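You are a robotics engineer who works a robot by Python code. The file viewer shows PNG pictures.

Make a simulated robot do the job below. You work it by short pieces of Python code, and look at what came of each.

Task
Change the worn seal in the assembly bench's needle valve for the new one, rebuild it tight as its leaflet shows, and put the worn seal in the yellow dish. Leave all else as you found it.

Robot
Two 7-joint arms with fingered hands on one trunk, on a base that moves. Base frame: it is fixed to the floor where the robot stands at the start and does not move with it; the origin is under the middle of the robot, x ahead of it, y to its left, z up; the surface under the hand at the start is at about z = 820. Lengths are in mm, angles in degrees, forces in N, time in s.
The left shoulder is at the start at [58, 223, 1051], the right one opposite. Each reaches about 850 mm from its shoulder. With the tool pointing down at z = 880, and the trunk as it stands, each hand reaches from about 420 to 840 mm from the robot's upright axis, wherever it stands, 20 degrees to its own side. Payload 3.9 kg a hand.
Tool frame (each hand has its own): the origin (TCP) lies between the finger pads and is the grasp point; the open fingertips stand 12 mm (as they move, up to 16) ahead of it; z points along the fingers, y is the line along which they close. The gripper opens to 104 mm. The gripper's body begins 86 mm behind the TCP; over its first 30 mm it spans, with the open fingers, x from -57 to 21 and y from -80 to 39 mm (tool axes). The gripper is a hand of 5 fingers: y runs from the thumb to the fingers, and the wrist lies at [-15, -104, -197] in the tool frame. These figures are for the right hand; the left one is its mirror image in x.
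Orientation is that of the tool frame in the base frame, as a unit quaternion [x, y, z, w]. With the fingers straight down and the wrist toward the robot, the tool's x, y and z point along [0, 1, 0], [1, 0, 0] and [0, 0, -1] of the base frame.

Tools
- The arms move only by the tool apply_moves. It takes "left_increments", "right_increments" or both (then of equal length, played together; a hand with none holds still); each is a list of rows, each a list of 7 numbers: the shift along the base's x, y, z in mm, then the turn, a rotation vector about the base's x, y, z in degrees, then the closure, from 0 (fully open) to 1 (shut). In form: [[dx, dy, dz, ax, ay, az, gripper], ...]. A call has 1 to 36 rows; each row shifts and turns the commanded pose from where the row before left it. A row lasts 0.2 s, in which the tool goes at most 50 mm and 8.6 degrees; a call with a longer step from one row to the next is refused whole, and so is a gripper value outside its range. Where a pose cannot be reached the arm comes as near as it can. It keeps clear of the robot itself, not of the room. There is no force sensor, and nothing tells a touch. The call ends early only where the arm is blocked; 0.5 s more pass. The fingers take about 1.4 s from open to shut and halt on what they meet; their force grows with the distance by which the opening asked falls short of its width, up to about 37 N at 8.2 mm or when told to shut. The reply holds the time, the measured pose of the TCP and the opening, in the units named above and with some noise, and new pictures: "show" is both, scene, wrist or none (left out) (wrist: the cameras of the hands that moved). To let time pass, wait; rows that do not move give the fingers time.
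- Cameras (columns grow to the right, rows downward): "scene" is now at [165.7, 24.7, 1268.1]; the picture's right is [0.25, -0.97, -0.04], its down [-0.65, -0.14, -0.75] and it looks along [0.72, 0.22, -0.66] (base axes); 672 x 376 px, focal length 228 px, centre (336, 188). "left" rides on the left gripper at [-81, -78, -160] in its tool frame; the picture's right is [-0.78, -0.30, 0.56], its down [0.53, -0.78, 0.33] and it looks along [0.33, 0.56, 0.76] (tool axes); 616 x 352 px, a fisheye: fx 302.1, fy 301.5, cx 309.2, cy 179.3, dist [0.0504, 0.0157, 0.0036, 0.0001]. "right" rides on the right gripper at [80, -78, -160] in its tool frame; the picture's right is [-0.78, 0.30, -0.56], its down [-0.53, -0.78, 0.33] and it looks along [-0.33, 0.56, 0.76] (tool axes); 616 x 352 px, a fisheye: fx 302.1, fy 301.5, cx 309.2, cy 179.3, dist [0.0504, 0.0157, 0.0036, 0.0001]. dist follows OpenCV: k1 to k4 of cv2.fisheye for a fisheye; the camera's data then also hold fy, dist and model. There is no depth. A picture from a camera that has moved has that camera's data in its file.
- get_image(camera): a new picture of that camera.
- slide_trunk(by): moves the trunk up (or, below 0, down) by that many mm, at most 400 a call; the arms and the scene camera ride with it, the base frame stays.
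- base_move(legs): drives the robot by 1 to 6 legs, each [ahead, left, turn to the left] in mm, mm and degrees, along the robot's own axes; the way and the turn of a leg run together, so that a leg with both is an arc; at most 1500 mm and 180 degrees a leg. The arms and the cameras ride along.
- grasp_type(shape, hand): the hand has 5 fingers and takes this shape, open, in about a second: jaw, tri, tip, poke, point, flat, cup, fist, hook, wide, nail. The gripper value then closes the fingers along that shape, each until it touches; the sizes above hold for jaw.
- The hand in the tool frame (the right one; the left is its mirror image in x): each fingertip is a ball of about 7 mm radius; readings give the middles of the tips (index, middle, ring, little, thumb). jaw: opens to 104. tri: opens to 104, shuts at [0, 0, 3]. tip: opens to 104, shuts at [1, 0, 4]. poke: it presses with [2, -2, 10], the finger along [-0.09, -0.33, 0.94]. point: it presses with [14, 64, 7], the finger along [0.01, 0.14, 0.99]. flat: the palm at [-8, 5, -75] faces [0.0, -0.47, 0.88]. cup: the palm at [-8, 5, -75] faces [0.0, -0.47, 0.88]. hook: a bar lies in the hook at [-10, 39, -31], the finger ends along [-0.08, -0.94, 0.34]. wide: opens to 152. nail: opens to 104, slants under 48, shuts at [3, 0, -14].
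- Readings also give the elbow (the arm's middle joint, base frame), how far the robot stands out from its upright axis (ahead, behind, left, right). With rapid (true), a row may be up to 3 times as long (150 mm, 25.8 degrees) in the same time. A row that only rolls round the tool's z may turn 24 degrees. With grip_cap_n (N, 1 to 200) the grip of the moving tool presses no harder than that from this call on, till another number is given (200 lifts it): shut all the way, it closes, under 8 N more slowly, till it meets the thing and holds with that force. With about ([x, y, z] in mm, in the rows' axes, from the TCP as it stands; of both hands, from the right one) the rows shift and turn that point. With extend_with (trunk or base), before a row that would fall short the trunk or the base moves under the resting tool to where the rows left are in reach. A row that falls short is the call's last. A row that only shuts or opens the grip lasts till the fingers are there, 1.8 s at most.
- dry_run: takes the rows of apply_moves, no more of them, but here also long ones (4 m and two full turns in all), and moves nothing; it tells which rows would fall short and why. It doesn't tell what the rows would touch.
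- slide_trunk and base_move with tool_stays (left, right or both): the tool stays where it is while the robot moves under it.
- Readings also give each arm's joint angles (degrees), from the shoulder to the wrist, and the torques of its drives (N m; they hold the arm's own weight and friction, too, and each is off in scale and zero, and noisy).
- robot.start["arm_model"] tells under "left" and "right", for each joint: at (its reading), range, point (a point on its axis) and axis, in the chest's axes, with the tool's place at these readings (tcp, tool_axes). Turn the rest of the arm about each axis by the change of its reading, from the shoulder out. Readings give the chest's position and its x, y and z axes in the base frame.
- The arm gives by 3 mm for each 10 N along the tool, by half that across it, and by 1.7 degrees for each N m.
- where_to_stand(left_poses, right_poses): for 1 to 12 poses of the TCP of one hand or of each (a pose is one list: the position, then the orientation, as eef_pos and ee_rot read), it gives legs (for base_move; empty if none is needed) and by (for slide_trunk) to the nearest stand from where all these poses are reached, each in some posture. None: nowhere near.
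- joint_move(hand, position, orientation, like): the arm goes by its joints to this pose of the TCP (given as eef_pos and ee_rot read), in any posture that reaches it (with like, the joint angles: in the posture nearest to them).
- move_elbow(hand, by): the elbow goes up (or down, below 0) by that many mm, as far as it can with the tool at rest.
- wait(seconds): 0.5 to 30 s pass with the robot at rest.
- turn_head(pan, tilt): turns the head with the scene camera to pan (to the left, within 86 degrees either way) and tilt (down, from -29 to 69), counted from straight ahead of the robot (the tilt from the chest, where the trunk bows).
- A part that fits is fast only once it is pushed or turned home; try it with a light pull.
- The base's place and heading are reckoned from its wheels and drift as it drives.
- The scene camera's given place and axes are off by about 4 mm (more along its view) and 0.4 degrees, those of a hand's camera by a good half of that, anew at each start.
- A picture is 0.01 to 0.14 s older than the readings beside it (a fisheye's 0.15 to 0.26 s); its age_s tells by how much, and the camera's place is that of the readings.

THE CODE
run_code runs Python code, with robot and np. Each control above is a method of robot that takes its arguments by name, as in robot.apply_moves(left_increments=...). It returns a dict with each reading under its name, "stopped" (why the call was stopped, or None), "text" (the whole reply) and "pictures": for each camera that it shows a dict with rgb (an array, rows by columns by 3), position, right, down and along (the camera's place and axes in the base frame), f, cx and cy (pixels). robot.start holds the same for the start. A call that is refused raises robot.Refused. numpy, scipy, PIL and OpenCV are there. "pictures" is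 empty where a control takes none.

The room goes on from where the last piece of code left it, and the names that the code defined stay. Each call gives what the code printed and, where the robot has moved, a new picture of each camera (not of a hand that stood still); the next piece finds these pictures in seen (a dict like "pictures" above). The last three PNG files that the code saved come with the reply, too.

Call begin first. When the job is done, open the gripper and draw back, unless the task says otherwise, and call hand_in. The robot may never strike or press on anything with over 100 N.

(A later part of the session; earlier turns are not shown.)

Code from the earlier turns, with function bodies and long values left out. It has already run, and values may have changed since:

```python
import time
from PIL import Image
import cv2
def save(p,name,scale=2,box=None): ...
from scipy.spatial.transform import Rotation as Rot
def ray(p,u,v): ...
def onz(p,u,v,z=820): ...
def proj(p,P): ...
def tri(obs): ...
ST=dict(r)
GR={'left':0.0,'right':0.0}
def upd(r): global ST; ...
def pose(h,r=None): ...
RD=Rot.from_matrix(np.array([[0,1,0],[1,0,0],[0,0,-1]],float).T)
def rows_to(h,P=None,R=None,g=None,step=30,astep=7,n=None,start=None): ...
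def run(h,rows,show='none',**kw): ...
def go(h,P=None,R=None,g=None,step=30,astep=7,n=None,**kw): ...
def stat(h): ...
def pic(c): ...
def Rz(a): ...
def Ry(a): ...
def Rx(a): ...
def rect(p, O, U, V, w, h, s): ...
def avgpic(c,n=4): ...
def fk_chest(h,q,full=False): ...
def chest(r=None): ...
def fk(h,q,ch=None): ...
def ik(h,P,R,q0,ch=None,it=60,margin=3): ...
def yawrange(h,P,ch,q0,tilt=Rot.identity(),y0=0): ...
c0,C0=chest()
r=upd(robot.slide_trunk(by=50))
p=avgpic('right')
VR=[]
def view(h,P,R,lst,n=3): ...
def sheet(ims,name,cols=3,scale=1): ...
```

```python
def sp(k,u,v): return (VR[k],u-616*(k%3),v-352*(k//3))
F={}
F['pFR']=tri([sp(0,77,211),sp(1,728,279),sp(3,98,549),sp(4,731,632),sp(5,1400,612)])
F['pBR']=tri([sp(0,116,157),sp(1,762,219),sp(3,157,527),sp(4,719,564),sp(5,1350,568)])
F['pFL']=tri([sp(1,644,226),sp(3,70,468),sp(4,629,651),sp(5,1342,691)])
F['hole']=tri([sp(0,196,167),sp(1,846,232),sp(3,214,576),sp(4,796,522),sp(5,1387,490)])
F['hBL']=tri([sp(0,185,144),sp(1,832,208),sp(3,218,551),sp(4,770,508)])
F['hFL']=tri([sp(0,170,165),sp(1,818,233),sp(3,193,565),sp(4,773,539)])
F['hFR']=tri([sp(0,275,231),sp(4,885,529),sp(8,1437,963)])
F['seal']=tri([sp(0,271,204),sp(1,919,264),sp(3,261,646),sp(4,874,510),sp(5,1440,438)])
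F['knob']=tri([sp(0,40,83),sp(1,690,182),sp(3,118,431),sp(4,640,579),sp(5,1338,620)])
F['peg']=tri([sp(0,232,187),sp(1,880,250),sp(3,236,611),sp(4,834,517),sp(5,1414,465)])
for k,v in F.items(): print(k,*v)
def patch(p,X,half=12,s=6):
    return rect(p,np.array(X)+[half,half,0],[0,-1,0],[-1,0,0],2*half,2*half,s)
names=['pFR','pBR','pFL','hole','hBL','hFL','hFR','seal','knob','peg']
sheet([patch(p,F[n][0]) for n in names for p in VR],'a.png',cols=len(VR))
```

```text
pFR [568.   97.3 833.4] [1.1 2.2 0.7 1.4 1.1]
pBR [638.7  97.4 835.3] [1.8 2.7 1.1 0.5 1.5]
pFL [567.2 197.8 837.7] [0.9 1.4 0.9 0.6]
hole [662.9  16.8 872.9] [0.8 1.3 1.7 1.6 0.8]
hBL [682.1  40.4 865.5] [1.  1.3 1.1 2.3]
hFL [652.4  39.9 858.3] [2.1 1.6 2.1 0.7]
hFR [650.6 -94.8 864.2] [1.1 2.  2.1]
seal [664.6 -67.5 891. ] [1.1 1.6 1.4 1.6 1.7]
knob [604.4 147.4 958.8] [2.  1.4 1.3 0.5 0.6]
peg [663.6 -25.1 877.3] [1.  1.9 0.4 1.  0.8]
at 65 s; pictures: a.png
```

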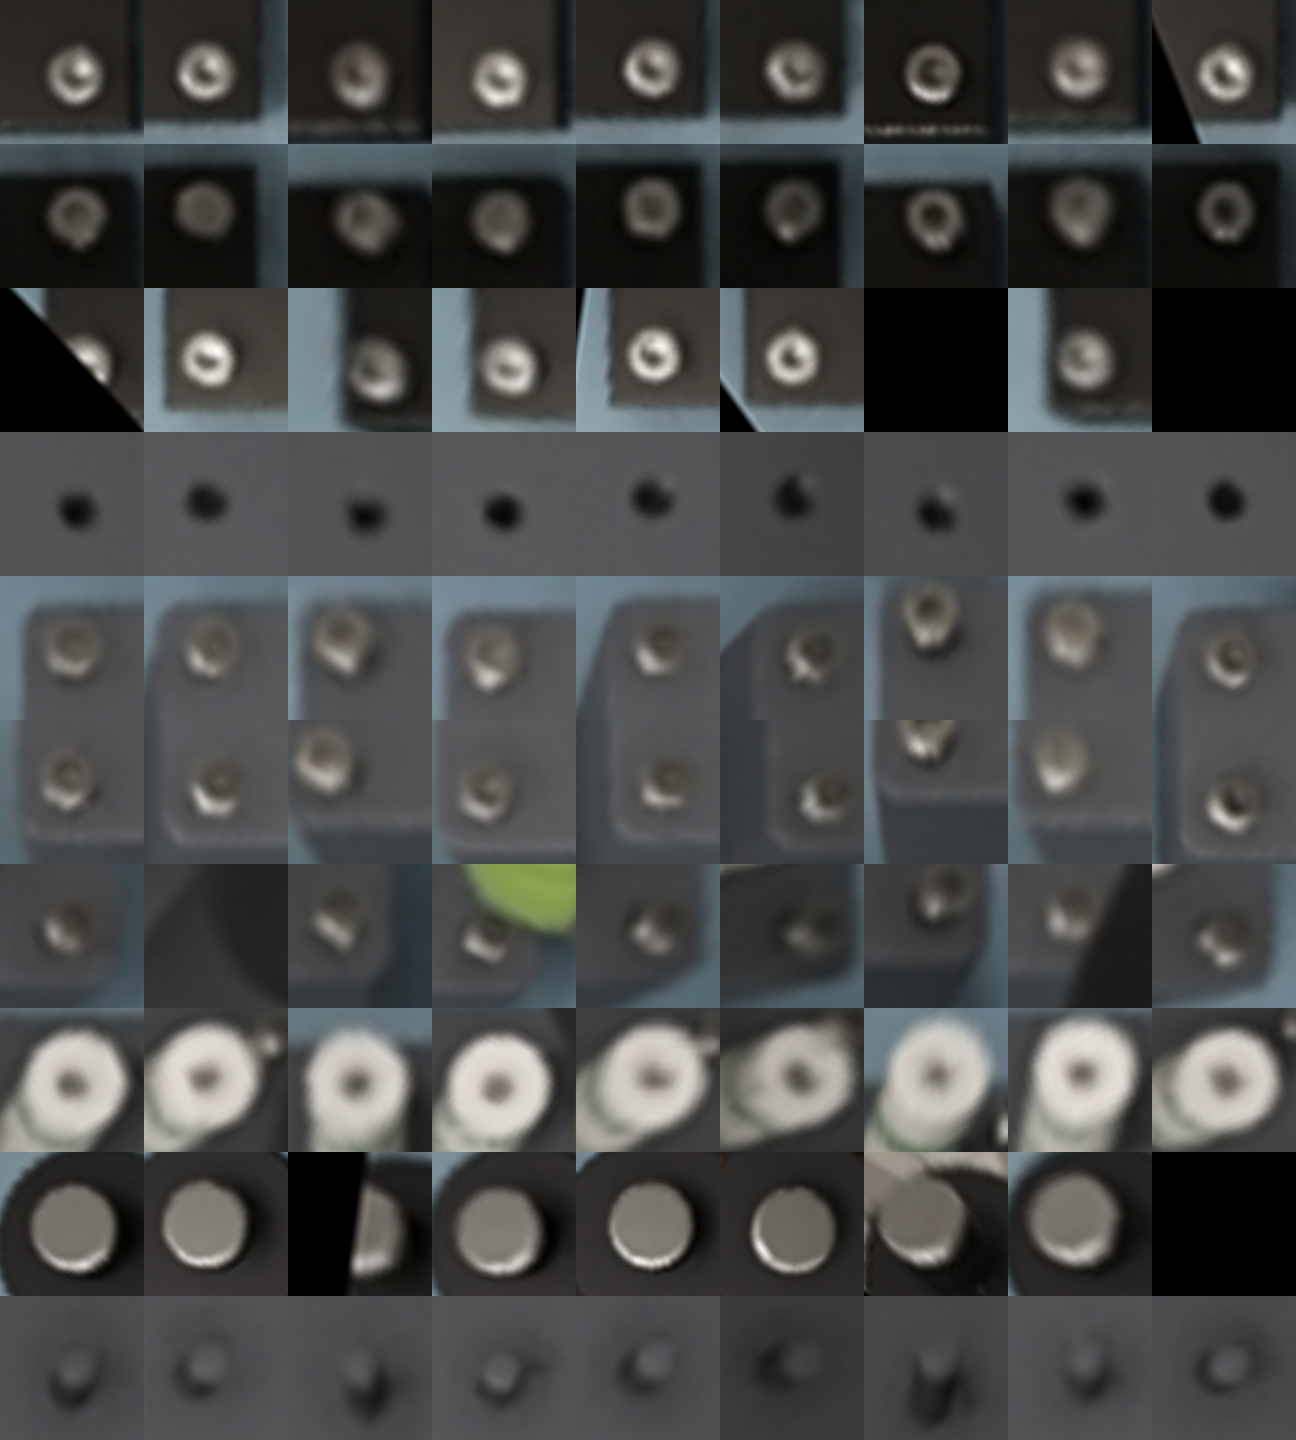

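```python
go('right',[540,-120,1060],RD)
VL=[]
for P,R in [((570,340,1020),RD),((640,280,1020),RD),((580,380,1010),Rz(-30)*RD),((660,300,1020),Rz(-35)*RD),((560,300,1020),Rz(30)*RD),((520,240,1020),Rz(60)*RD),((600,330,990),Ry(-30)*RD),((560,300,1010),Rx(-25)*RD),((560,300,1000),Rz(-30)*Ry(-40)*RD)]:
    rows=rows_to('left',P,R,step=40,astep=8)
    t=robot.dry_run(left_increments=rows)['text']
    if 'every row is in reach' not in t: print(P,t); continue
    view('left',P,R,VL); stat('left')
sheet(VL,'a.png')
```

```text
left [ 569.7  337.9 1019.2] rv [0.2 0.2 0.3] w 103.7 q [84.1, 40.0, -52.3, 112.4, 57.5, -103.5, 55.3] tq [12.59, 0.64, 4.19, 0.4, -0.62, 0.53, 0.01]
left [ 641.3  281.9 1019.6] rv [-0.2 -0.2 -0.2] w 103.7 q [88.1, 27.4, -57.7, 94.6, 52.0, -97.9, 51.7] tq [14.43, 0.66, 4.16, 1.08, -0.61, 0.59, 0.02]
left [ 577.8  384.4 1011. ] rv [  0.    0.2 -30.4] w 103.7 q [78.4, 50.1, -45.9, 105.4, 75.3, -86.6, 15.6] tq [12.28, 1.48, 4.11, 0.75, -0.16, 0.89, 0.02]
left [ 658.5  299.6 1019.2] rv [  0.2   0.  -35. ] w 103.8 q [85.6, 30.8, -51.4, 84.3, 69.6, -85.1, 8.8] tq [14.7, 0.76, 3.99, 1.91, 0.03, 0.9, 0.0]
left [ 563.2  296.6 1019.4] rv [-0.1 -0.2 30.2] w 103.8 q [98.5, 29.9, -71.5, 108.6, 59.2, -115.7, 94.1] tq [12.81, 0.26, 4.29, -0.41, -0.71, -0.02, -0.01]
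left [ 520.6  240.8 1022.1] rv [ 0.  -0.2 59.7] w 103.8 q [118.4, 15.3, -95.4, 100.2, 87.2, -115.7, 137.0] tq [12.35, 1.08, 3.74, -1.59, -0.49, -0.61, -0.03]
left [598.4 330.1 987.6] rv [  0.  -29.7   0.2] w 103.8 q [122.6, 47.8, -118.1, 128.6, 28.2, -69.2, 100.1] tq [10.52, -2.55, 4.32, -1.04, -1.06, -0.22, 0.05]
left [ 558.5  298.4 1009.2] rv [-25.1  -0.2   0.1] w 103.8 q [126.7, 54.0, -112.7, 117.4, 80.2, -47.8, 77.9] tq [10.57, -2.51, 4.63, -1.7, -0.41, 0.76, -0.03]
left [ 560.5  301.6 1002. ] rv [-10.4 -39.  -28.5] w 103.8 q [108.1, 66.1, -108.2, 132.4, 9.8, -34.3, 85.8] tq [9.07, -1.81, 4.47, 0.01, -0.63, 0.12, 0.05]
at 88 s; pictures: scene, right, left, a.png
```

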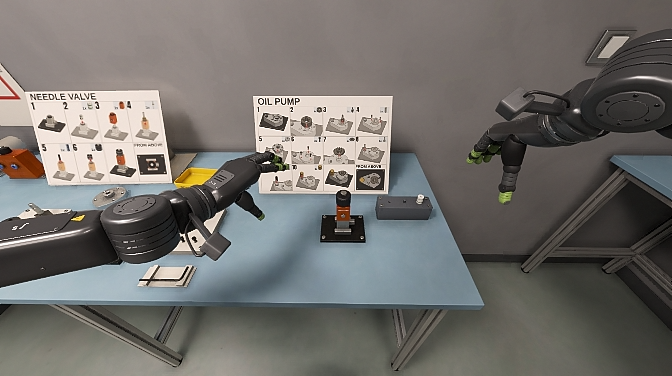

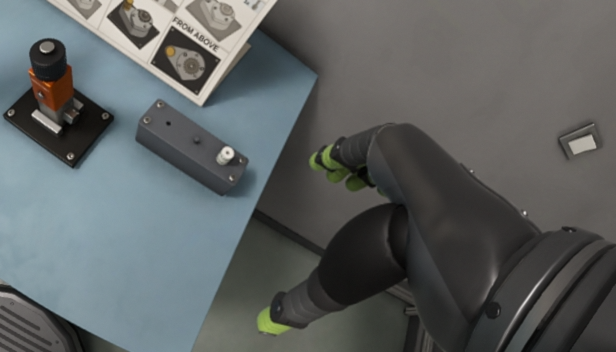

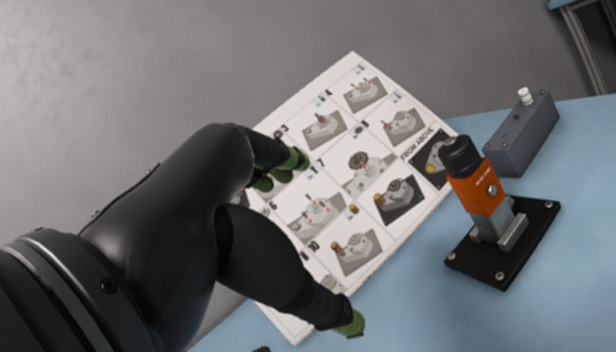

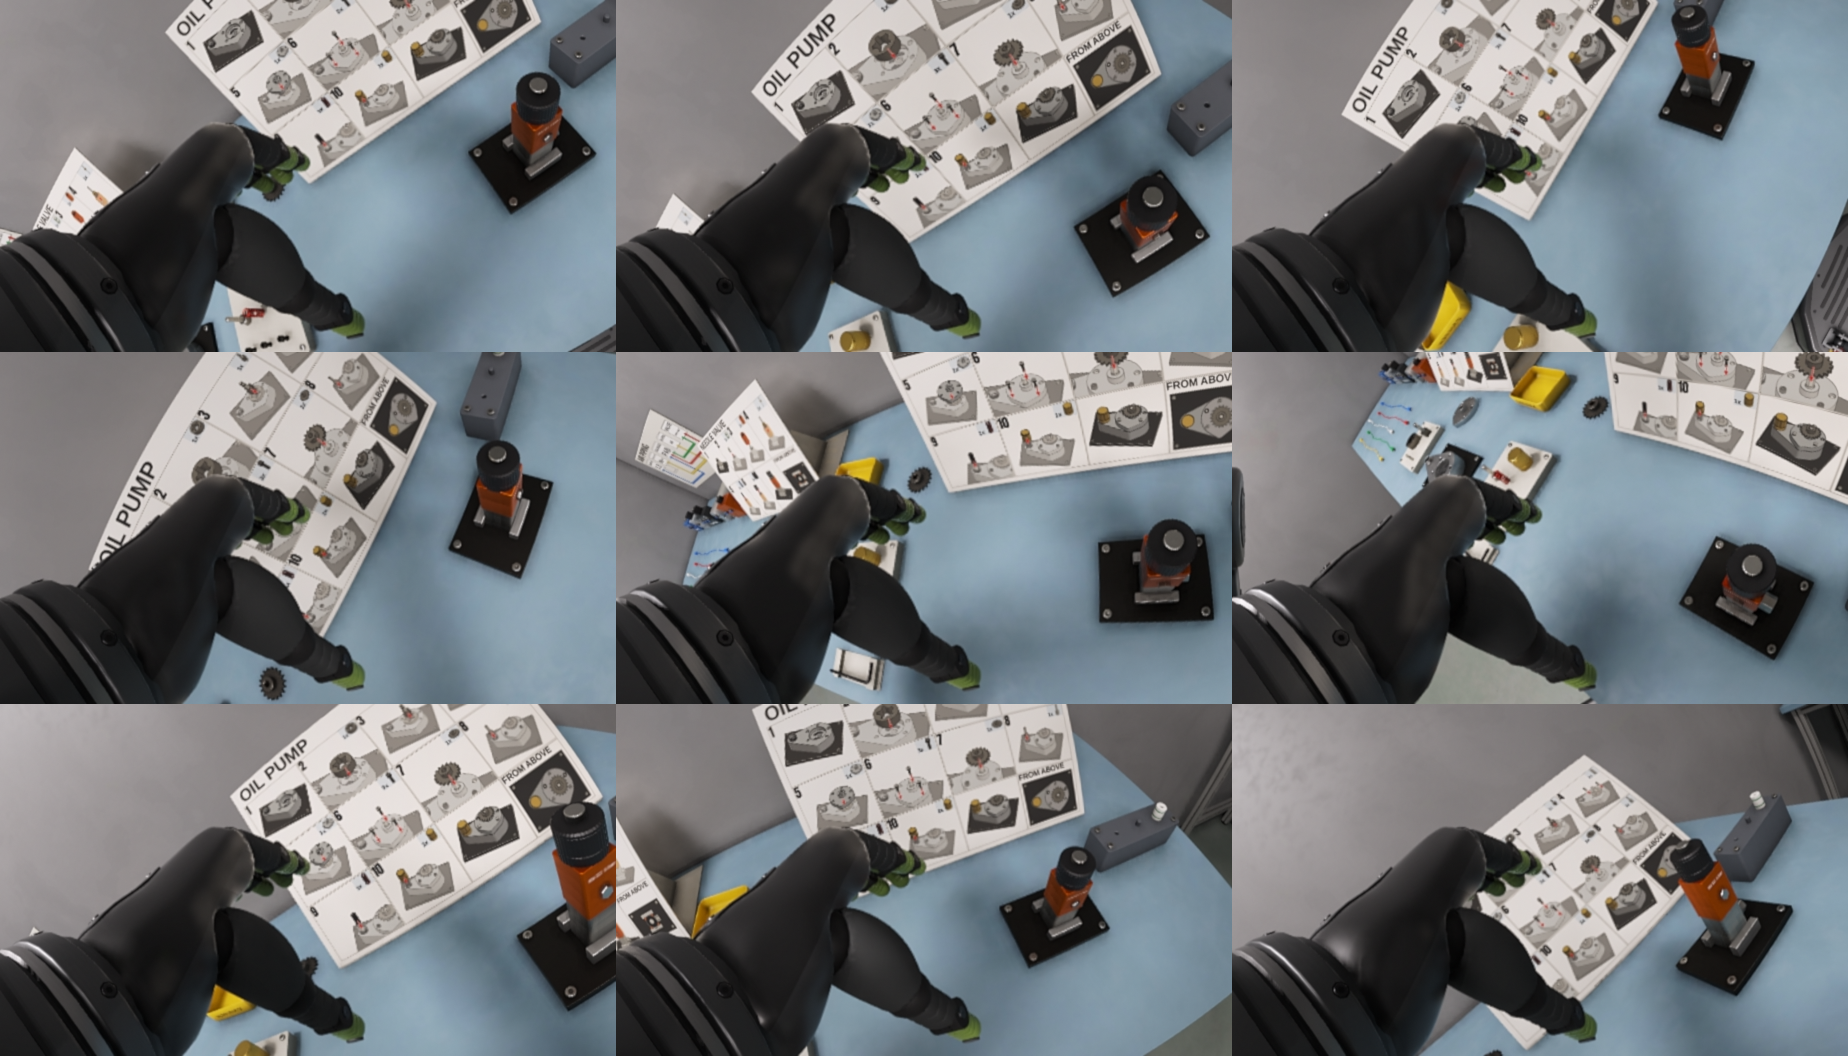

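```python
def sl(k,u,v): return (VL[k],u-616*(k%3),v-352*(k//3))
cBR,e1=tri([sp(0,229,137),sp(1,869,189),sl(1,1161,73)])
cBL,e2=tri([sl(0,309,182),sl(4,951,491),sl(2,1531,219)])
cTR,e3=tri([sp(3,481,451),sl(8,1584,756),sp(2,1689,20)])
print(cBR,e1,cBL,e2,cTR,e3)
U=(cBR-cBL);W=np.linalg.norm(U);U/=W; V=(cBR-cTR);V-=U*(V@U);H=np.linalg.norm(V);V/=H; O=cBL-V*H
print(W,H)
SV=avgpic('scene'); 
ALL=VR+VL
sc=1.5
RI=[cv2.cvtColor(rect(p,O,U,V,W,H,sc),cv2.COLOR_RGB2GRAY) for p in ALL]
sheet([np.dstack([x]*3) for x in RI],'a.png',cols=5,scale=0.5)
```

```text
[742.6   3.6 835.2] [2.3 3.4 2.1] [749.5 418.5 816.5] [2.8 0.9 3. ] [ 896.3    3.  1082.5] [0.6 0.1 0.5]
415.3552431817584 291.03338274563026
at 88 s; pictures: a.png
```

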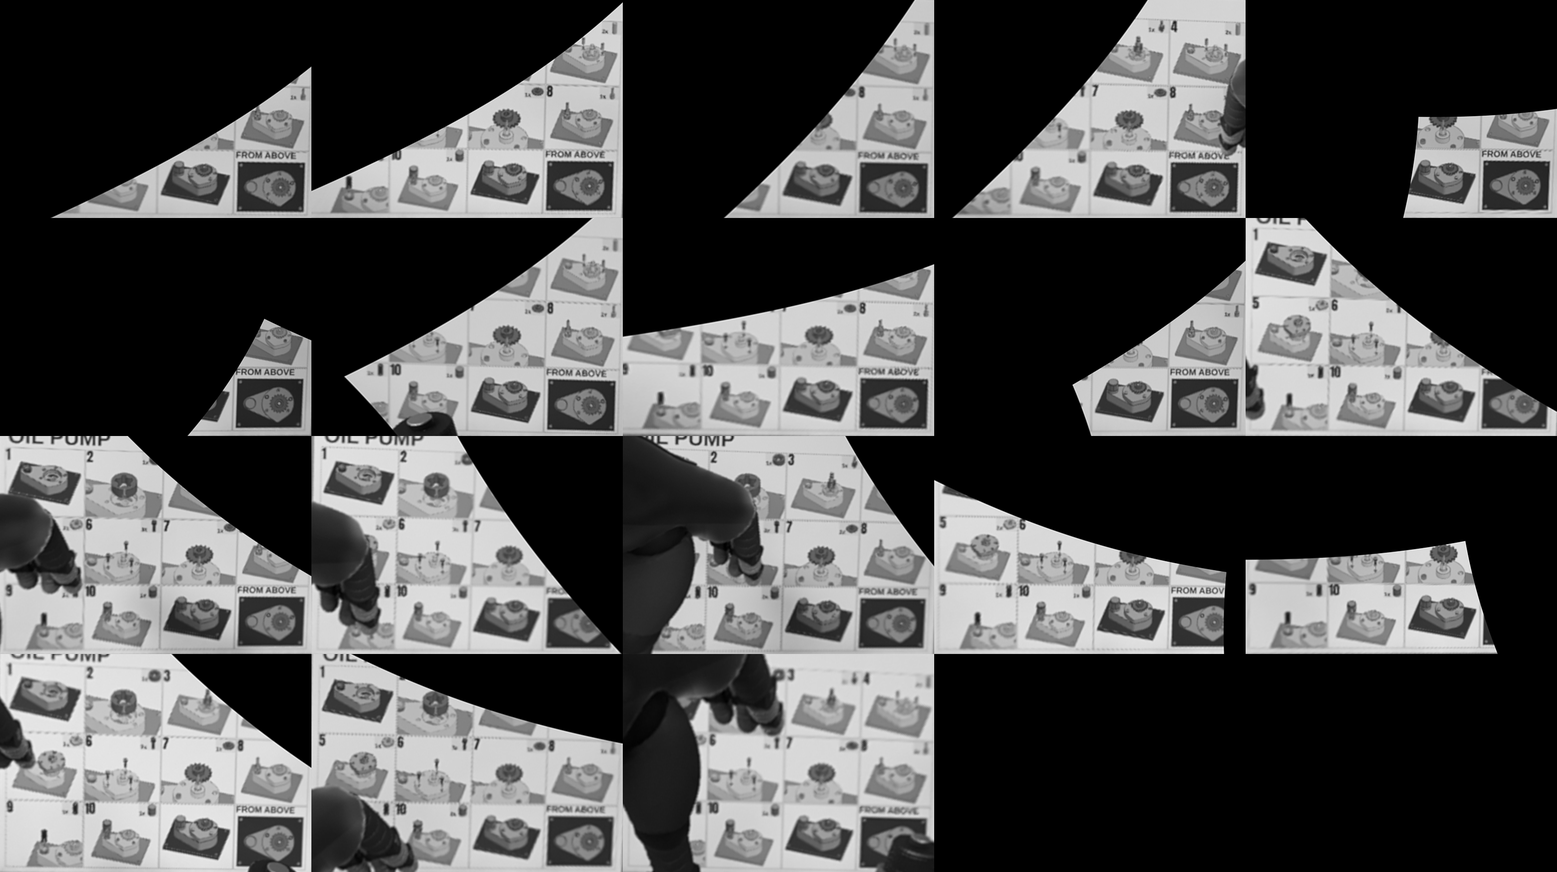

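```python
from scipy.optimize import least_squares
from scipy import ndimage as ndi
CAL={'left':np.zeros(6),'right':np.zeros(6),'scene':np.zeros(6)}
def corr(p,c):
    # c: camera-frame shift (mm) and rotvec (deg)
    M=np.array([p['right'],p['down'],p['along']],float).T
    u,s,vt=np.linalg.svd(M); M=u@vt
    q=dict(p); q['position']=np.array(p['position'])+M@c[:3]
    M2=M@Rot.from_rotvec(c[3:],degrees=True).as_matrix()
    q['right'],q['down'],q['along']=M2.T
    return q
CAMOF=['right']*len(VR)+['left']*len(VL)
def subpix(res):
    _,mx,_,(x,y)=cv2.minMaxLoc(res)
    if not(0<x<res.shape[1]-1 and 0<y<res.shape[0]-1): return None
    dx=(res[y,x-1]-res[y,x+1])/(2*(res[y,x-1]-2*mx+res[y,x+1])); dy=(res[y-1,x]-res[y+1,x])/(2*(res[y-1,x]-2*mx+res[y+1,x]))
    return mx,x+dx,y+dy
def match_leaf(O,U,V,srch=14):
    sc=2.0; PC=[corr(p,CAL[c]) for p,c in zip(ALL,CAMOF)]
    RI=[cv2.GaussianBlur(cv2.cvtColor(rect(p,O,U,V,W,H,sc),cv2.COLOR_RGB2GRAY),(0,0),1.2) for p in PC]
    obs=[];pts=[];hw=36; srch=int(srch*sc)
    for ref in (15,1,10):
        m=cv2.erode((RI[ref]>5).astype(np.uint8),np.ones((2*hw+9,2*hw+9),np.uint8),borderValue=0)
        cs=cv2.goodFeaturesToTrack(RI[ref],18,0.05,60,mask=m,blockSize=15)[:,0].astype(int)
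        for x,y in cs:
            T=RI[ref][y-hw:y+hw+1,x-hw:x+hw+1]; o=[]
            for k,I in enumerate(RI):
                Ip=np.pad(I,srch+hw)
                Wd=Ip[y:y+2*(hw+srch)+1,x:x+2*(hw+srch)+1]
                s=subpix(cv2.matchTemplate(Wd,T,cv2.TM_CCOEFF_NORMED))
                if s and s[0]>0.9:
                    X=O+U*(x+s[1]-srch)/sc+V*(y+s[2]-srch)/sc
                    o.append((k,len(pts),*proj(PC[k],X)))
            if len(o)>=4: obs+=o; pts.append(O+U*x/sc+V*y/sc)
    return obs,pts
def blob(p,X,bright,half=10,s=6):
    uv=proj(p,X)
    if not(14<uv[0]<602 and 14<uv[1]<338): return None
    I=cv2.cvtColor(patch(p,X,half,s),cv2.COLOR_RGB2GRAY).astype(float)
    n=I.shape[0]; yy,xx=np.mgrid[:n,:n]; rr=np.hypot(xx-n/2,yy-n/2)/s
    if bright:
        bg=np.percentile(I[rr<8],15); fg=np.percentile(I[rr<6],60); m=(I>(bg+fg)/2)&(rr<8.5)
    else:
        bg=np.percentile(I[rr<5],75); fg=I[rr<4].min(); m=(I<(bg+fg)/2)&(rr<6)
    m=ndi.binary_fill_holes(m); lab,nn=ndi.label(m)
    if nn==0: return None
    k=np.argmax([np.sum((lab==i+1)&(rr<4)) for i in range(nn)])+1; m=lab==k
    cy,cx=ndi.center_of_mass(m); rad=np.sqrt(m.sum()/np.pi)/s
    sd=np.hypot(xx[m]-cx,yy[m]-cy).max()/s
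    if sd>rad*1.3: return None
    Y=np.array(X)+[half-cy/s,half-cx/s,0]
    return proj(p,Y),rad
FP={k:v[0] for k,v in F.items()}; FP['pBL']=np.array([638,197.5,835.])
def BA(obs,pts):
    obs=np.array(obs); pts=np.array(pts); nv=len(ALL)
    def res(x):
        cal={'right':x[:6],'left':x[6:12]}; P=x[12:].reshape(-1,3); out=np.zeros((len(obs),2))
        for k in range(nv):
            m=obs[:,0]==k
            if m.any(): out[m]=proj(corr(ALL[k],cal[CAMOF[k]]),P[obs[m,1].astype(int)])-obs[m,2:]
        return np.r_[out.ravel(),x[:12]/np.tile([8,8,8,1,1,1],2)]
    s=least_squares(res,np.r_[CAL['right'],CAL['left'],pts.ravel()],loss='soft_l1',f_scale=0.5)
    e=s.fun[:-12].reshape(-1,2)
    return s.x,e
for it in range(2):
    obs,pts=match_leaf(O,U,V,14 if it==0 else 6); nl=len(pts)
    nm=['pFR','pBR','pFL','pBL','hole','seal']
    for n in nm:
        o=[]
        for k,(p,c) in enumerate(zip(ALL,CAMOF)):
            if n in('hole','seal') and c=='left' and k!=10: continue
            b=blob(corr(p,CAL[c]),FP[n],n[0]=='p')
            if b and (3.5<b[1]<5.8 if n[0]=='p' else 1.5<b[1]<4): o.append((k,len(pts),*b[0]))
        print(n,len(o),end='; '); obs+=o; pts.append(FP[n])
    x,e=BA(obs,pts); CAL['right']=x[:6];CAL['left']=x[6:12]; P=x[12:].reshape(-1,3)
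    print('\n',nl,len(obs),'rms',np.sqrt((e**2).mean()),np.median(np.abs(e)));print(np.round(x[:12],2).tolist())
    for n,X in zip(nm,P[nl:]): FP[n]=X; print(n,np.round(X,2).tolist())
    c=P[:nl].mean(0); nr=np.linalg.svd(P[:nl]-c)[2][2]; print('plane res',((P[:nl]-c)@nr).std())
    O=O-nr*((O-c)@nr); U=U-nr*(U@nr);U/=np.linalg.norm(U); V=V-nr*(V@nr);V-=U*(V@U);V/=np.linalg.norm(V)
oa=np.array(obs)
for k in range(len(ALL)): print(k,(oa[:,0]==k).sum(),np.round(e[oa[:,0]==k].mean(0),2).tolist(),end=' | ')
```

```text
pFR 12; pBR 10; pFL 11; pBL 7; hole 10; seal 9; 
 50 607 rms 0.5436585286577582 0.3168828640776056
[2.91, -0.16, -1.5, -0.42, -0.06, -0.06, -5.21, 2.31, 1.54, 0.31, 0.5, 0.28]
pFR [566.35, 96.2, 831.77]
pBR [638.82, 96.18, 831.8]
pFL [566.74, 199.2, 830.1]
pBL [639.62, 199.04, 828.67]
hole [663.03, 14.09, 869.46]
seal [663.26, -70.12, 891.45]
plane res 0.5458367842669167
pFR 12; pBR 10; pFL 13; pBL 10; hole 10; seal 9; 
 48 573 rms 0.4828551662343434 0.3173837136905604
[2.61, -0.09, -1.59, -0.42, -0.02, -0.04, -4.88, 2.32, 1.41, 0.31, 0.46, 0.26]
pFR [566.36, 96.16, 831.93]
pBR [638.87, 96.23, 831.67]
pFL [566.56, 199.16, 830.65]
pBL [638.88, 199.28, 831.57]
hole [663.0, 14.13, 869.39]
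seal [663.19, -70.08, 891.37]
plane res 0.506817040585141
0 21 [-0.29, -0.69] | 1 38 [0.74, 0.39] | 2 24 [-0.27, -0.2] | 3 35 [0.21, -0.06] | 4 18 [-0.21, -0.24] | 5 10 [0.22, -1.52] | 6 34 [-0.08, 0.99] | 7 42 [-0.31, 0.07] | 8 22 [-0.08, -0.4] | 9 29 [0.57, 0.48] | 10 46 [-0.18, 0.62] | 11 34 [-0.12, -0.0] | 12 36 [-0.13, -0.2] | 13 30 [-0.31, -0.43] | 14 24 [-0.49, 0.16] | 15 48 [0.25, -0.35] | 16 41 [0.37, -0.55] | 17 41 [-0.02, 0.44] |
at 88 s; pictures: none, as the robot has not moved
```

```python
t0=time.time()
rs=[robot.get_image(camera='left') for i in range(8)]
print(time.time()-t0, rs[0].keys())
np.set_printoptions(precision=2,suppress=True,linewidth=170)
print(np.array([r['pictures']['left']['position'] for r in rs]))
print(np.array([r['pictures']['left']['along'] for r in rs])*1000)
rs=[robot.wait(seconds=0.5) for i in range(8)]
print(np.array([r['left_eef_pos']+r['left_ee_rot'] for r in rs]).tolist())
print(np.array([r['left_joint torques'] for r in rs]).std(0))
print(np.array([r['left_joint angles'] for r in rs]).std(0))
```

```text
15.640061140060425 dict_keys(['stopped', 'text', 'taken', 'pictures'])
[[ 378.7  312.6 1074. ]
 [ 378.7  312.6 1074. ]
 [ 378.7  312.6 1074. ]
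 [ 378.7  312.6 1074. ]
 [ 378.7  312.6 1074. ]
 [ 378.7  312.6 1074. ]
 [ 378.7  312.6 1074. ]
 [ 378.7  312.6 1074. ]]
[[ 959.6 -164.1 -228.4]
 [ 959.6 -164.1 -228.4]
 [ 959.6 -164.1 -228.4]
 [ 959.6 -164.1 -228.4]
 [ 959.6 -164.1 -228.4]
 [ 959.6 -164.1 -228.4]
 [ 959.6 -164.1 -228.4]
 [ 959.6 -164.1 -228.4]]
[[560.5, 301.6, 1002.0, 0.814, 0.471, 0.171, 0.295], [560.5, 301.6, 1002.1, 0.814, 0.471, 0.171, 0.295], [560.4, 301.6, 1002.1, 0.814, 0.471, 0.171, 0.295], [560.5, 301.6, 1002.1, 0.813, 0.472, 0.171, 0.295], [560.5, 301.6, 1002.1, 0.813, 0.472, 0.171, 0.295], [560.5, 301.6, 1002.1, 0.813, 0.472, 0.171, 0.295], [560.5, 301.6, 1002.1, 0.813, 0.472, 0.171, 0.295], [560.5, 301.6, 1002.1, 0.813, 0.472, 0.171, 0.295]]
[0.11 0.15 0.09 0.09 0.02 0.01 0.01]
[0.   0.   0.03 0.   0.   0.   0.  ]
at 92 s; pictures: scene
```

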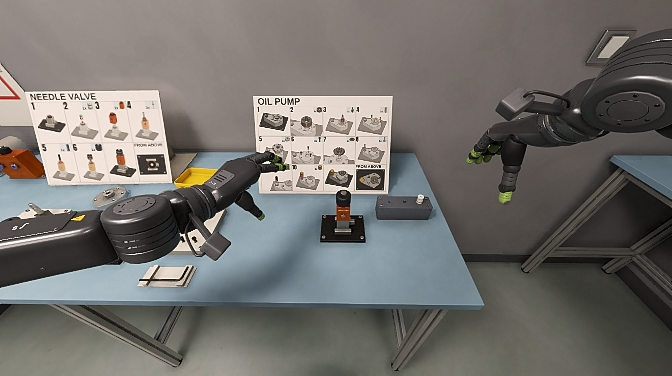

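```python
from PIL import ImageDraw
def cpic(c,n=1):
    p=avgpic(c,n) if n>1 else pic(c)
    return corr(p,CAL[c])
def side(p,xy,z0,z1,half=30,s=6,grid=10,U=None):
    xy=np.array(xy[:2],float)
    if U is None:
        d=xy-np.array(p['position'][:2]); d/=np.linalg.norm(d); U=np.array([d[1],-d[0],0])
    U=np.array(U,float)
    I=rect(p,np.r_[xy,z1]-U*half,U,[0,0,-1],2*half,z1-z0,s)
    im=Image.fromarray(I); dr=ImageDraw.Draw(im)
    for z in range(int(np.ceil(z0/grid)*grid),int(z1)+1,grid):
        y=(z1-z)*s; dr.line([(0,y),(14,y)],fill=(255,255,0)); dr.text((16,y-5),str(z),fill=(255,255,0))
        for a in range(-int(half//grid)*grid,int(half)+1,grid):
            x=(a+half)*s; col=(255,0,0) if a==0 else (0,255,255)
            dr.line([(x-2,y),(x+2,y)],fill=col); dr.line([(x,y-2),(x,y+2)],fill=col)
    dr.text((half*s-30,2),'U=%.2f,%.2f'%tuple(U[:2]),fill=(255,255,255))
    return np.array(im)
def top(p,X,half=25,s=8,grid=5,circ=()):
    im=Image.fromarray(patch(p,X,half,s)); dr=ImageDraw.Draw(im)
    for a in range(-int(half//grid)*grid,int(half)+1,grid):
        for b in range(-int(half//grid)*grid,int(half)+1,grid):
            x=(a+half)*s;y=(b+half)*s; col=(255,0,0) if a==0 or b==0 else (0,255,255)
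            dr.line([(x-1,y),(x+1,y)],fill=col); dr.line([(x,y-1),(x,y+1)],fill=col)
    for c in circ: dr.ellipse([(half-c)*s,(half-c)*s,(half+c)*s,(half+c)*s],outline=(255,255,0))
    return np.array(im)
VX=np.array([602.7,147.7])
PC=[corr(p,CAL[c]) for p,c in zip(ALL,CAMOF)]
sheet([side(PC[k],VX,820,975,40,5) for k in (17,15,6,2)],'a.png',cols=4)
sheet([side(PC[k],FP['seal'],855,905,25,8) for k in (17,16,6,5)]+[top(PC[k],np.r_[VX,957],25,8) for k in (1,4,10,13)],'b.png',cols=4)
```

```text
at 92 s; pictures: a.png, b.png
```

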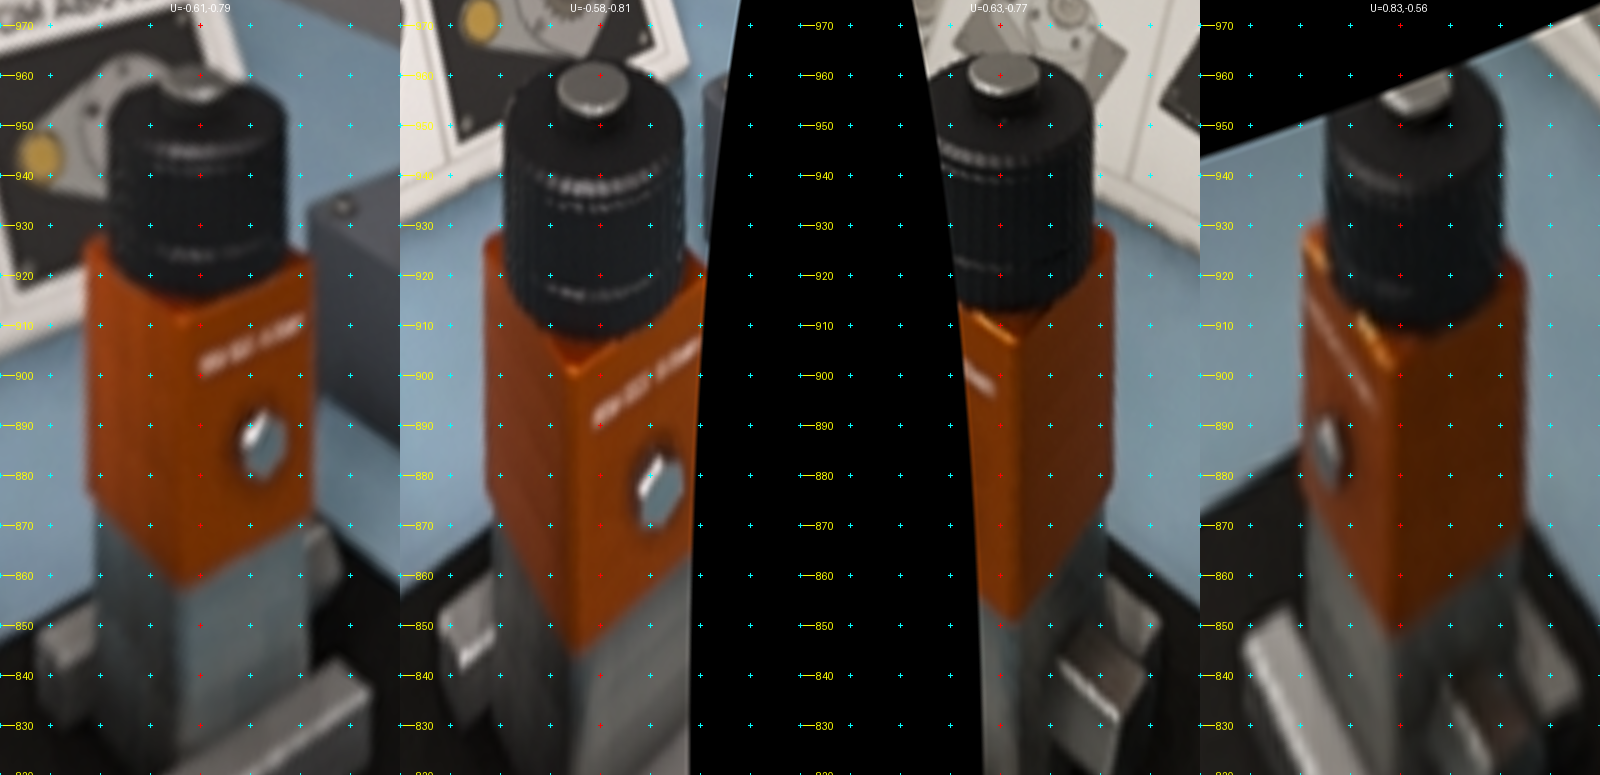

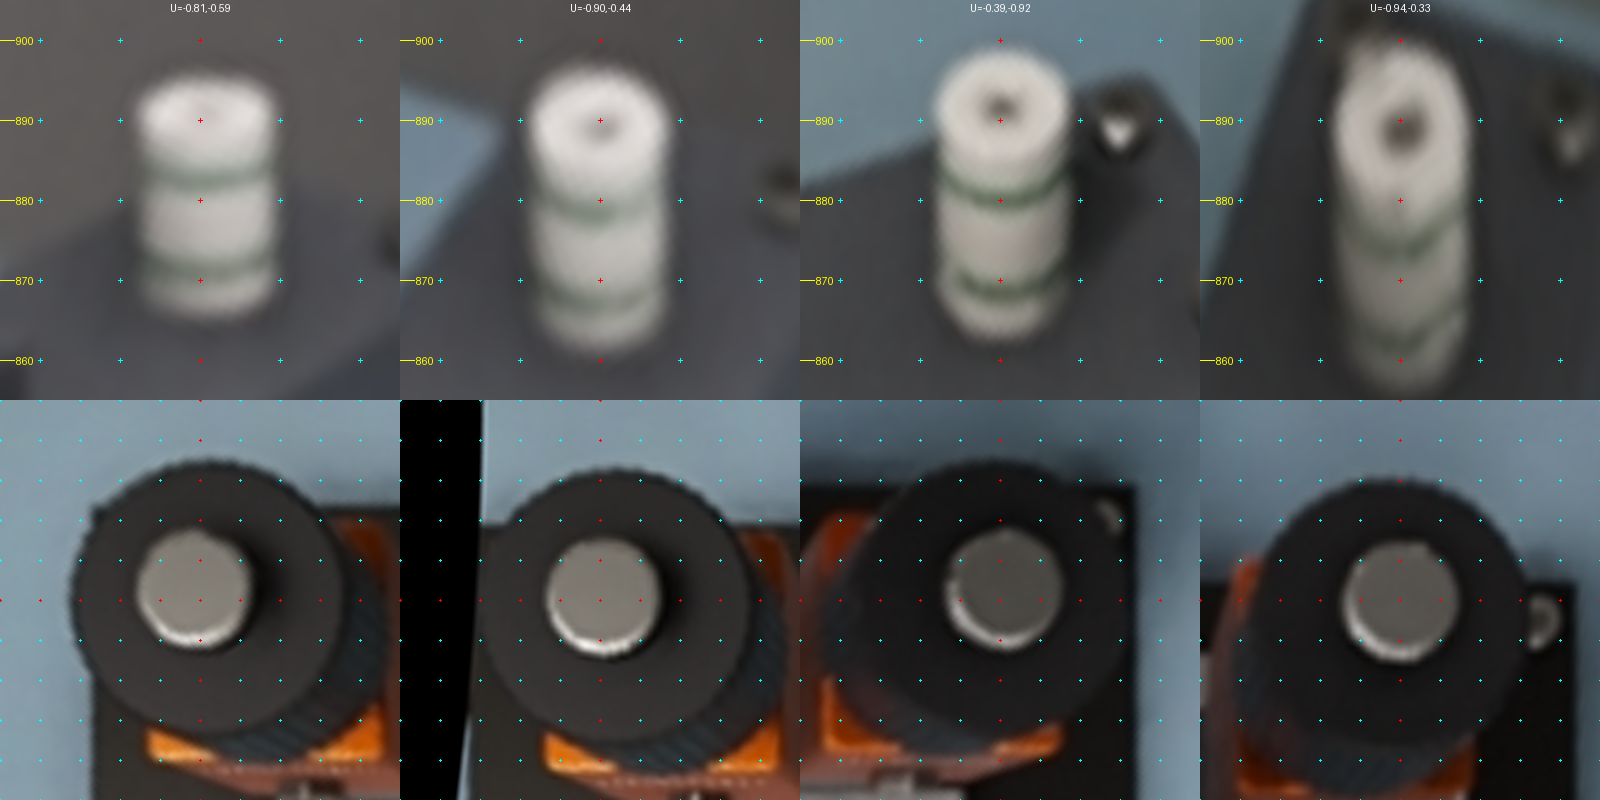

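```python
def wait(t=0.5): return upd(robot.wait(seconds=t))
def goto(h,P=None,R=None,g=None,step=30,astep=7,tol=0.3,it=2,**kw):
    p0,R0=pose(h); P=p0 if P is None else np.array(P,float); R=R0 if R is None else R
    r=go(h,P,R,g,step,astep,**kw)
    if r['stopped']: return r
    r=wait(0.5)
    for i in range(it):
        p,Q=pose(h); e=np.linalg.norm(P-p); ea=np.degrees((R*Q.inv()).magnitude())
        if e<tol and ea<0.2: break
        if e>8 or ea>4: print('far off',e,ea); break
        go(h,P,R,g,n=1); r=wait(0.5)
    return r
def grip(h,g,n=1,**kw):
    return run(h,[[0,0,0,0,0,0,float(g)]]*n,**kw)
def tips(h,base=False):
    t=np.array(ST[h+'_fingertips'],float)
    if base:
        p,R=pose(h); return p+R.apply(t)
    return t
def shape(h,s):
    r=upd(robot.grasp_type(shape=s,hand=h)); GR[h]=0.0; return r
goto('right',[580,0,1040],RD); stat('right')
ims=[]
for s in ('tri','tip','jaw','nail'):
    shape('right',s); print(s)
    for g in (0,0.5,0.65,0.8,0.9,1.0):
        grip('right',g); wait(0.5); print(g,ST['right_grip_width'],tips('right').tolist())
        if g in (0.8,): ims.append(pic('right'))
    grip('right',0)
sheet(ims,'a.png',cols=2,scale=1.4)
```

```text
right [ 581.7    1.  1041.1] rv [-0.08 -0.08  0.08] w 103.6 q [135.5, 42.7, -116.4, 110.2, -97.0, 67.1, -110.6] tq [15.66, -3.06, 5.89, -2.39, -0.48, -0.25, 0.14]
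tri
0 102.2 [[9.1, 57.7, 3.6], [-9.3, 59.2, 4.5], [-25.5, -8.4, -54.6], [-36.3, -9.1, -62.2], [0.8, -60.3, 1.0]]
0.5 51.0 [[9.1, 33.3, 5.1], [-9.4, 32.7, 3.5], [-25.5, -8.4, -54.6], [-36.3, -9.1, -62.2], [-0.6, -32.8, 2.8]]
0.65 36.6 [[8.1, 25.6, 3.8], [-9.2, 25.1, 3.8], [-24.7, -7.1, -54.9], [-36.6, -8.0, -61.6], [-0.3, -26.0, 2.7]]
0.8 19.1 [[7.7, 16.8, 4.4], [-9.0, 17.4, 3.5], [-25.6, -7.4, -55.4], [-36.6, -8.3, -61.8], [0.4, -17.7, 3.3]]
0.9 9.2 [[8.4, 12.0, 3.6], [-8.7, 12.0, 3.1], [-25.6, -7.4, -55.4], [-36.6, -8.3, -61.8], [0.1, -12.9, 2.2]]
1.0 0.0 [[8.7, 1.2, 2.9], [-9.0, 2.3, 2.9], [-24.3, -7.2, -61.6], [-35.4, -8.1, -67.9], [-0.6, 3.3, 0.0]]
tip
0 96.4 [[0.4, 58.8, 1.9], [-9.2, -3.7, -47.1], [-24.9, -7.4, -55.2], [-36.0, -7.6, -62.1], [0.4, -59.4, 2.1]]
0.5 51.1 [[0.0, 33.9, 3.8], [-8.8, -2.6, -47.6], [-24.8, -6.4, -54.8], [-36.0, -7.6, -62.1], [0.4, -33.9, 2.8]]
0.65 36.6 [[-0.4, 25.5, 4.7], [-9.3, -4.0, -47.8], [-24.7, -7.4, -55.6], [-36.0, -7.6, -62.1], [0.4, -24.7, 2.8]]
0.8 19.5 [[1.1, 17.0, 4.7], [-9.3, -4.0, -47.8], [-25.2, -7.7, -55.0], [-36.1, -8.1, -62.1], [0.0, -18.4, 2.7]]
0.9 8.5 [[0.7, 11.7, 3.8], [-8.7, -3.8, -47.2], [-25.3, -7.2, -56.0], [-35.4, -7.8, -62.3], [0.4, -12.6, 2.2]]
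1.0 0.0 [[7.1, -25.5, -11.5], [-9.0, -1.4, -53.7], [-25.0, -7.3, -61.1], [-35.9, -6.9, -67.0], [-4.9, 12.3, -7.1]]
jaw
0 95.7 [[5.6, 58.8, 1.7], [-11.1, 58.9, 4.7], [-27.9, 60.2, 0.3], [-43.5, 56.6, -19.2], [0.6, -59.7, 0.8]]
0.5 50.7 [[5.6, 33.5, 3.3], [-11.0, 33.5, 3.4], [-28.0, 34.3, 0.0], [-42.3, 35.0, -13.4], [-0.2, -33.5, 2.8]]
0.65 35.7 [[6.4, 25.2, 3.7], [-11.0, 25.0, 3.5], [-27.5, 26.6, 0.2], [-41.6, 27.7, -12.8], [0.0, -25.4, 3.3]]
0.8 20.1 [[5.5, 16.9, 4.5], [-10.7, 17.1, 3.4], [-28.2, 18.5, -1.0], [-40.9, 20.6, -12.1], [0.8, -17.9, 3.5]]
0.9 9.4 [[5.8, 11.2, 4.4], [-11.4, 11.4, 3.9], [-26.2, 13.4, 0.0], [-43.6, 15.0, -11.9], [0.3, -12.3, 2.6]]
1.0 0.1 [[6.6, 5.6, 4.4], [-11.2, 2.1, 3.4], [-27.9, 3.2, 1.1], [-42.8, 6.6, -11.7], [0.4, 4.9, -0.8]]
nail
0 94.6 [[0.4, 53.6, 4.2], [-9.6, -4.4, -46.6], [-24.5, -7.6, -55.0], [-36.1, -8.1, -62.1], [0.6, -59.2, 1.8]]
0.5 52.8 [[0.4, 33.6, -11.3], [-9.6, -4.4, -46.6], [-24.5, -7.6, -55.0], [-36.1, -8.1, -62.1], [1.4, -34.1, -12.2]]
0.65 36.6 [[2.4, 26.2, -14.1], [-9.6, -4.4, -46.6], [-24.5, -7.6, -55.0], [-36.1, -8.1, -62.1], [2.0, -25.8, -15.6]]
0.8 19.8 [[2.3, 17.3, -12.4], [-9.0, -4.2, -46.9], [-25.6, -6.7, -55.0], [-36.3, -8.2, -61.4], [3.2, -17.6, -15.1]]
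0.9 11.2 [[2.8, 13.1, -13.7], [-8.6, -3.4, -46.7], [-25.6, -6.7, -55.0], [-35.7, -8.2, -61.8], [1.6, -13.0, -14.3]]
1.0 0.2 [[4.7, 3.4, -13.3], [-8.1, -4.0, -52.8], [-25.1, -7.2, -60.7], [-36.3, -8.2, -67.1], [3.3, -5.5, -15.6]]
at 152 s; pictures: scene, right, a.png
```

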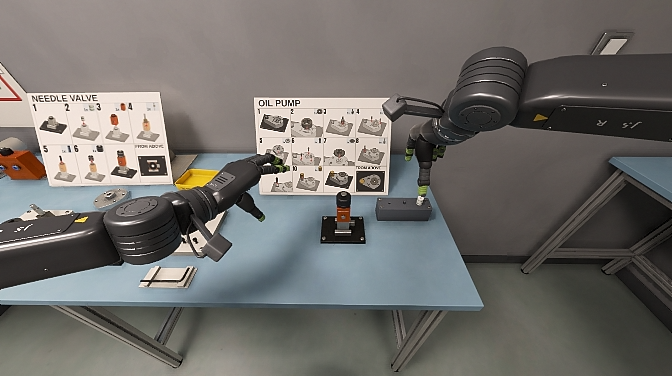

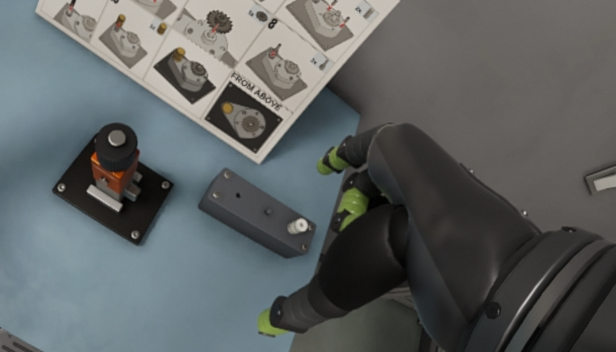

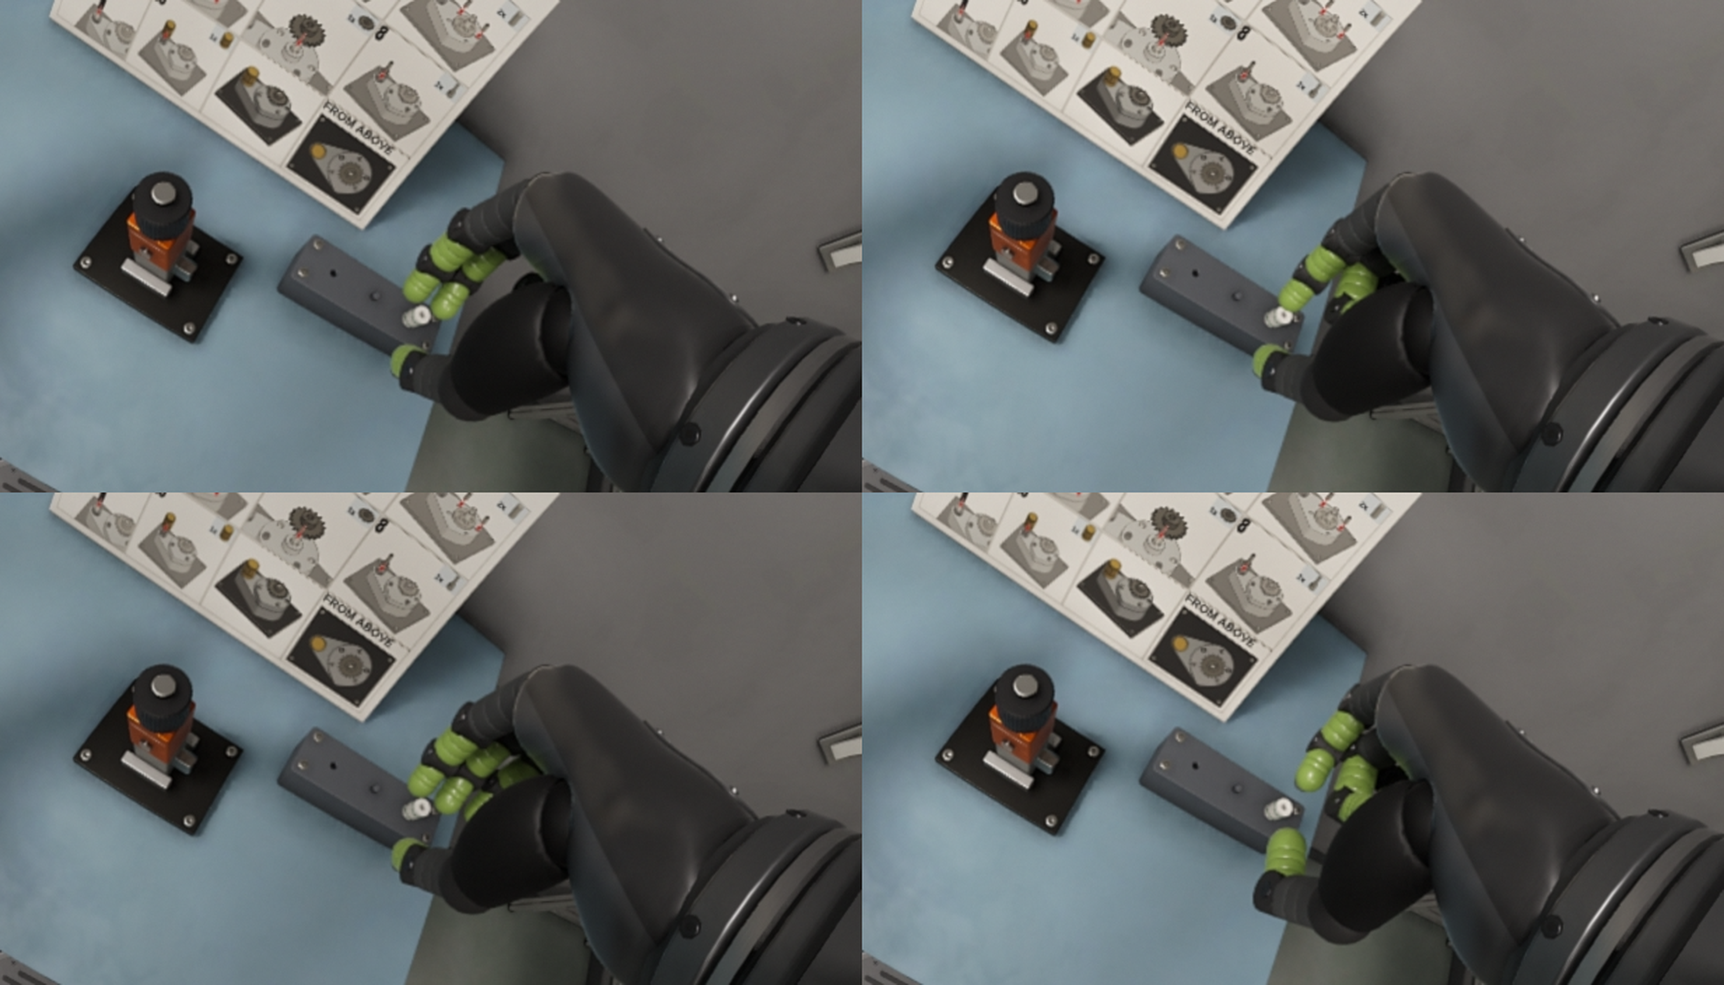

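```python
shape('right','tri')
print(pose('right')[0])
for d in [(0,0,0)]*2+[(0.5,0,0)]*5+[(-0.5,0,0)]*5+[(0,0.5,0)]*4+[(0,-0.5,0)]*4+[(0,0,-0.5)]*4+[(0,0,0.5)]*4:
    r=run('right',[[*d,0,0,0,0]]); a=pose('right')[0]; wait(0.5); b=pose('right')[0]
    print(d,a,b,ST['clock'],ST['chest position'])
```

```text
[ 581.7    1.1 1041.1]
(0, 0, 0) [ 581.7    1.1 1041.1] [ 581.7    1.1 1041.1] 155.8 [64.2, 159.8, 1112.3]
(0, 0, 0) [ 581.7    1.1 1041.1] [ 581.7    1.1 1041.1] 156.6 [64.2, 159.8, 1112.3]
(0.5, 0, 0) [ 581.7    1.1 1041.1] [ 581.7    1.1 1041.1] 157.4 [64.2, 159.8, 1112.3]
(0.5, 0, 0) [ 581.7    1.1 1041.1] [ 581.7    1.1 1041.1] 158.2 [64.2, 159.8, 1112.3]
(0.5, 0, 0) [ 581.7    1.2 1041.1] [ 581.9    1.4 1040.9] 159.0 [64.2, 159.8, 1112.3]
(0.5, 0, 0) [ 582.7    0.9 1039.8] [ 583.     1.2 1039.7] 159.9 [64.2, 159.8, 1112.3]
(0.5, 0, 0) [ 582.2    0.8 1039.7] [ 582.2    0.8 1039.6] 160.8 [64.2, 159.8, 1112.3]
(-0.5, 0, 0) [ 582.2    0.8 1039.6] [ 582.3    0.8 1039.6] 161.6 [64.2, 159.9, 1112.3]
(-0.5, 0, 0) [ 582.1    1.8 1039.6] [ 582.4    1.4 1039.5] 162.8 [64.2, 159.9, 1112.3]
(-0.5, 0, 0) [ 582.3    1.4 1039.5] [ 582.3    1.4 1039.6] 163.6 [64.2, 159.8, 1112.3]
(-0.5, 0, 0) [ 582.3    1.5 1039.6] [ 582.3    1.5 1039.6] 164.4 [64.2, 159.8, 1112.3]
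(-0.5, 0, 0) [ 581.8    1.7 1038.4] [ 581.8    1.6 1038.6] 165.3 [64.2, 159.8, 1112.3]
(0, 0.5, 0) [ 581.8    1.6 1038.6] [ 581.8    1.6 1038.6] 166.1 [64.2, 159.9, 1112.3]
(0, 0.5, 0) [ 580.8    2.7 1040.1] [ 580.9    2.6 1040.2] 167.2 [64.2, 159.9, 1112.3]
(0, 0.5, 0) [ 580.9    2.6 1040.1] [ 580.9    2.6 1040.1] 168.0 [64.2, 159.9, 1112.3]
(0, 0.5, 0) [ 579.6    3.4 1038.2] [ 579.9    3.2 1040.9] 169.1 [64.1, 159.8, 1112.3]
(0, -0.5, 0) [ 579.9    3.2 1041. ] [ 579.9    3.2 1041. ] 169.8 [64.2, 159.9, 1112.3]
(0, -0.5, 0) [ 579.9    3.1 1041. ] [ 580.7    2.4 1039.8] 170.6 [64.2, 159.9, 1112.3]
(0, -0.5, 0) [ 580.7    2.3 1039.8] [ 580.7    2.4 1039.8] 171.4 [64.2, 159.9, 1112.3]
(0, -0.5, 0) [ 580.7    2.4 1039.8] [ 580.3    0.4 1040.1] 172.2 [64.1, 159.8, 1112.3]
(0, 0, -0.5) [ 580.6    0.8 1040. ] [ 580.5    0.8 1039.9] 173.1 [64.2, 159.9, 1112.3]
(0, 0, -0.5) [ 580.7    0.4 1039.9] [ 580.8    0.2 1039.8] 174.1 [64.2, 159.9, 1112.3]
(0, 0, -0.5) [ 580.8    0.3 1039.7] [ 581.     0.1 1038.2] 174.9 [64.2, 159.8, 1112.3]
(0, 0, -0.5) [ 581.8    1.8 1038.7] [ 581.8    1.8 1038.7] 175.9 [64.2, 159.9, 1112.3]
(0, 0, 0.5) [ 581.     1.  1039.2] [ 581.     1.  1039.3] 176.9 [64.2, 159.9, 1112.3]
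(0, 0, 0.5) [ 581.     1.  1039.2] [ 581.     1.  1039.2] 177.7 [64.2, 159.8, 1112.3]
(0, 0, 0.5) [ 581.2    1.6 1040.9] [ 581.     1.8 1041.4] 178.8 [64.2, 159.9, 1112.3]
(0, 0, 0.5) [ 581.     1.7 1041.4] [ 581.     1.8 1041.3] 179.6 [64.2, 159.8, 1112.3]
at 180 s; pictures: scene, right
```

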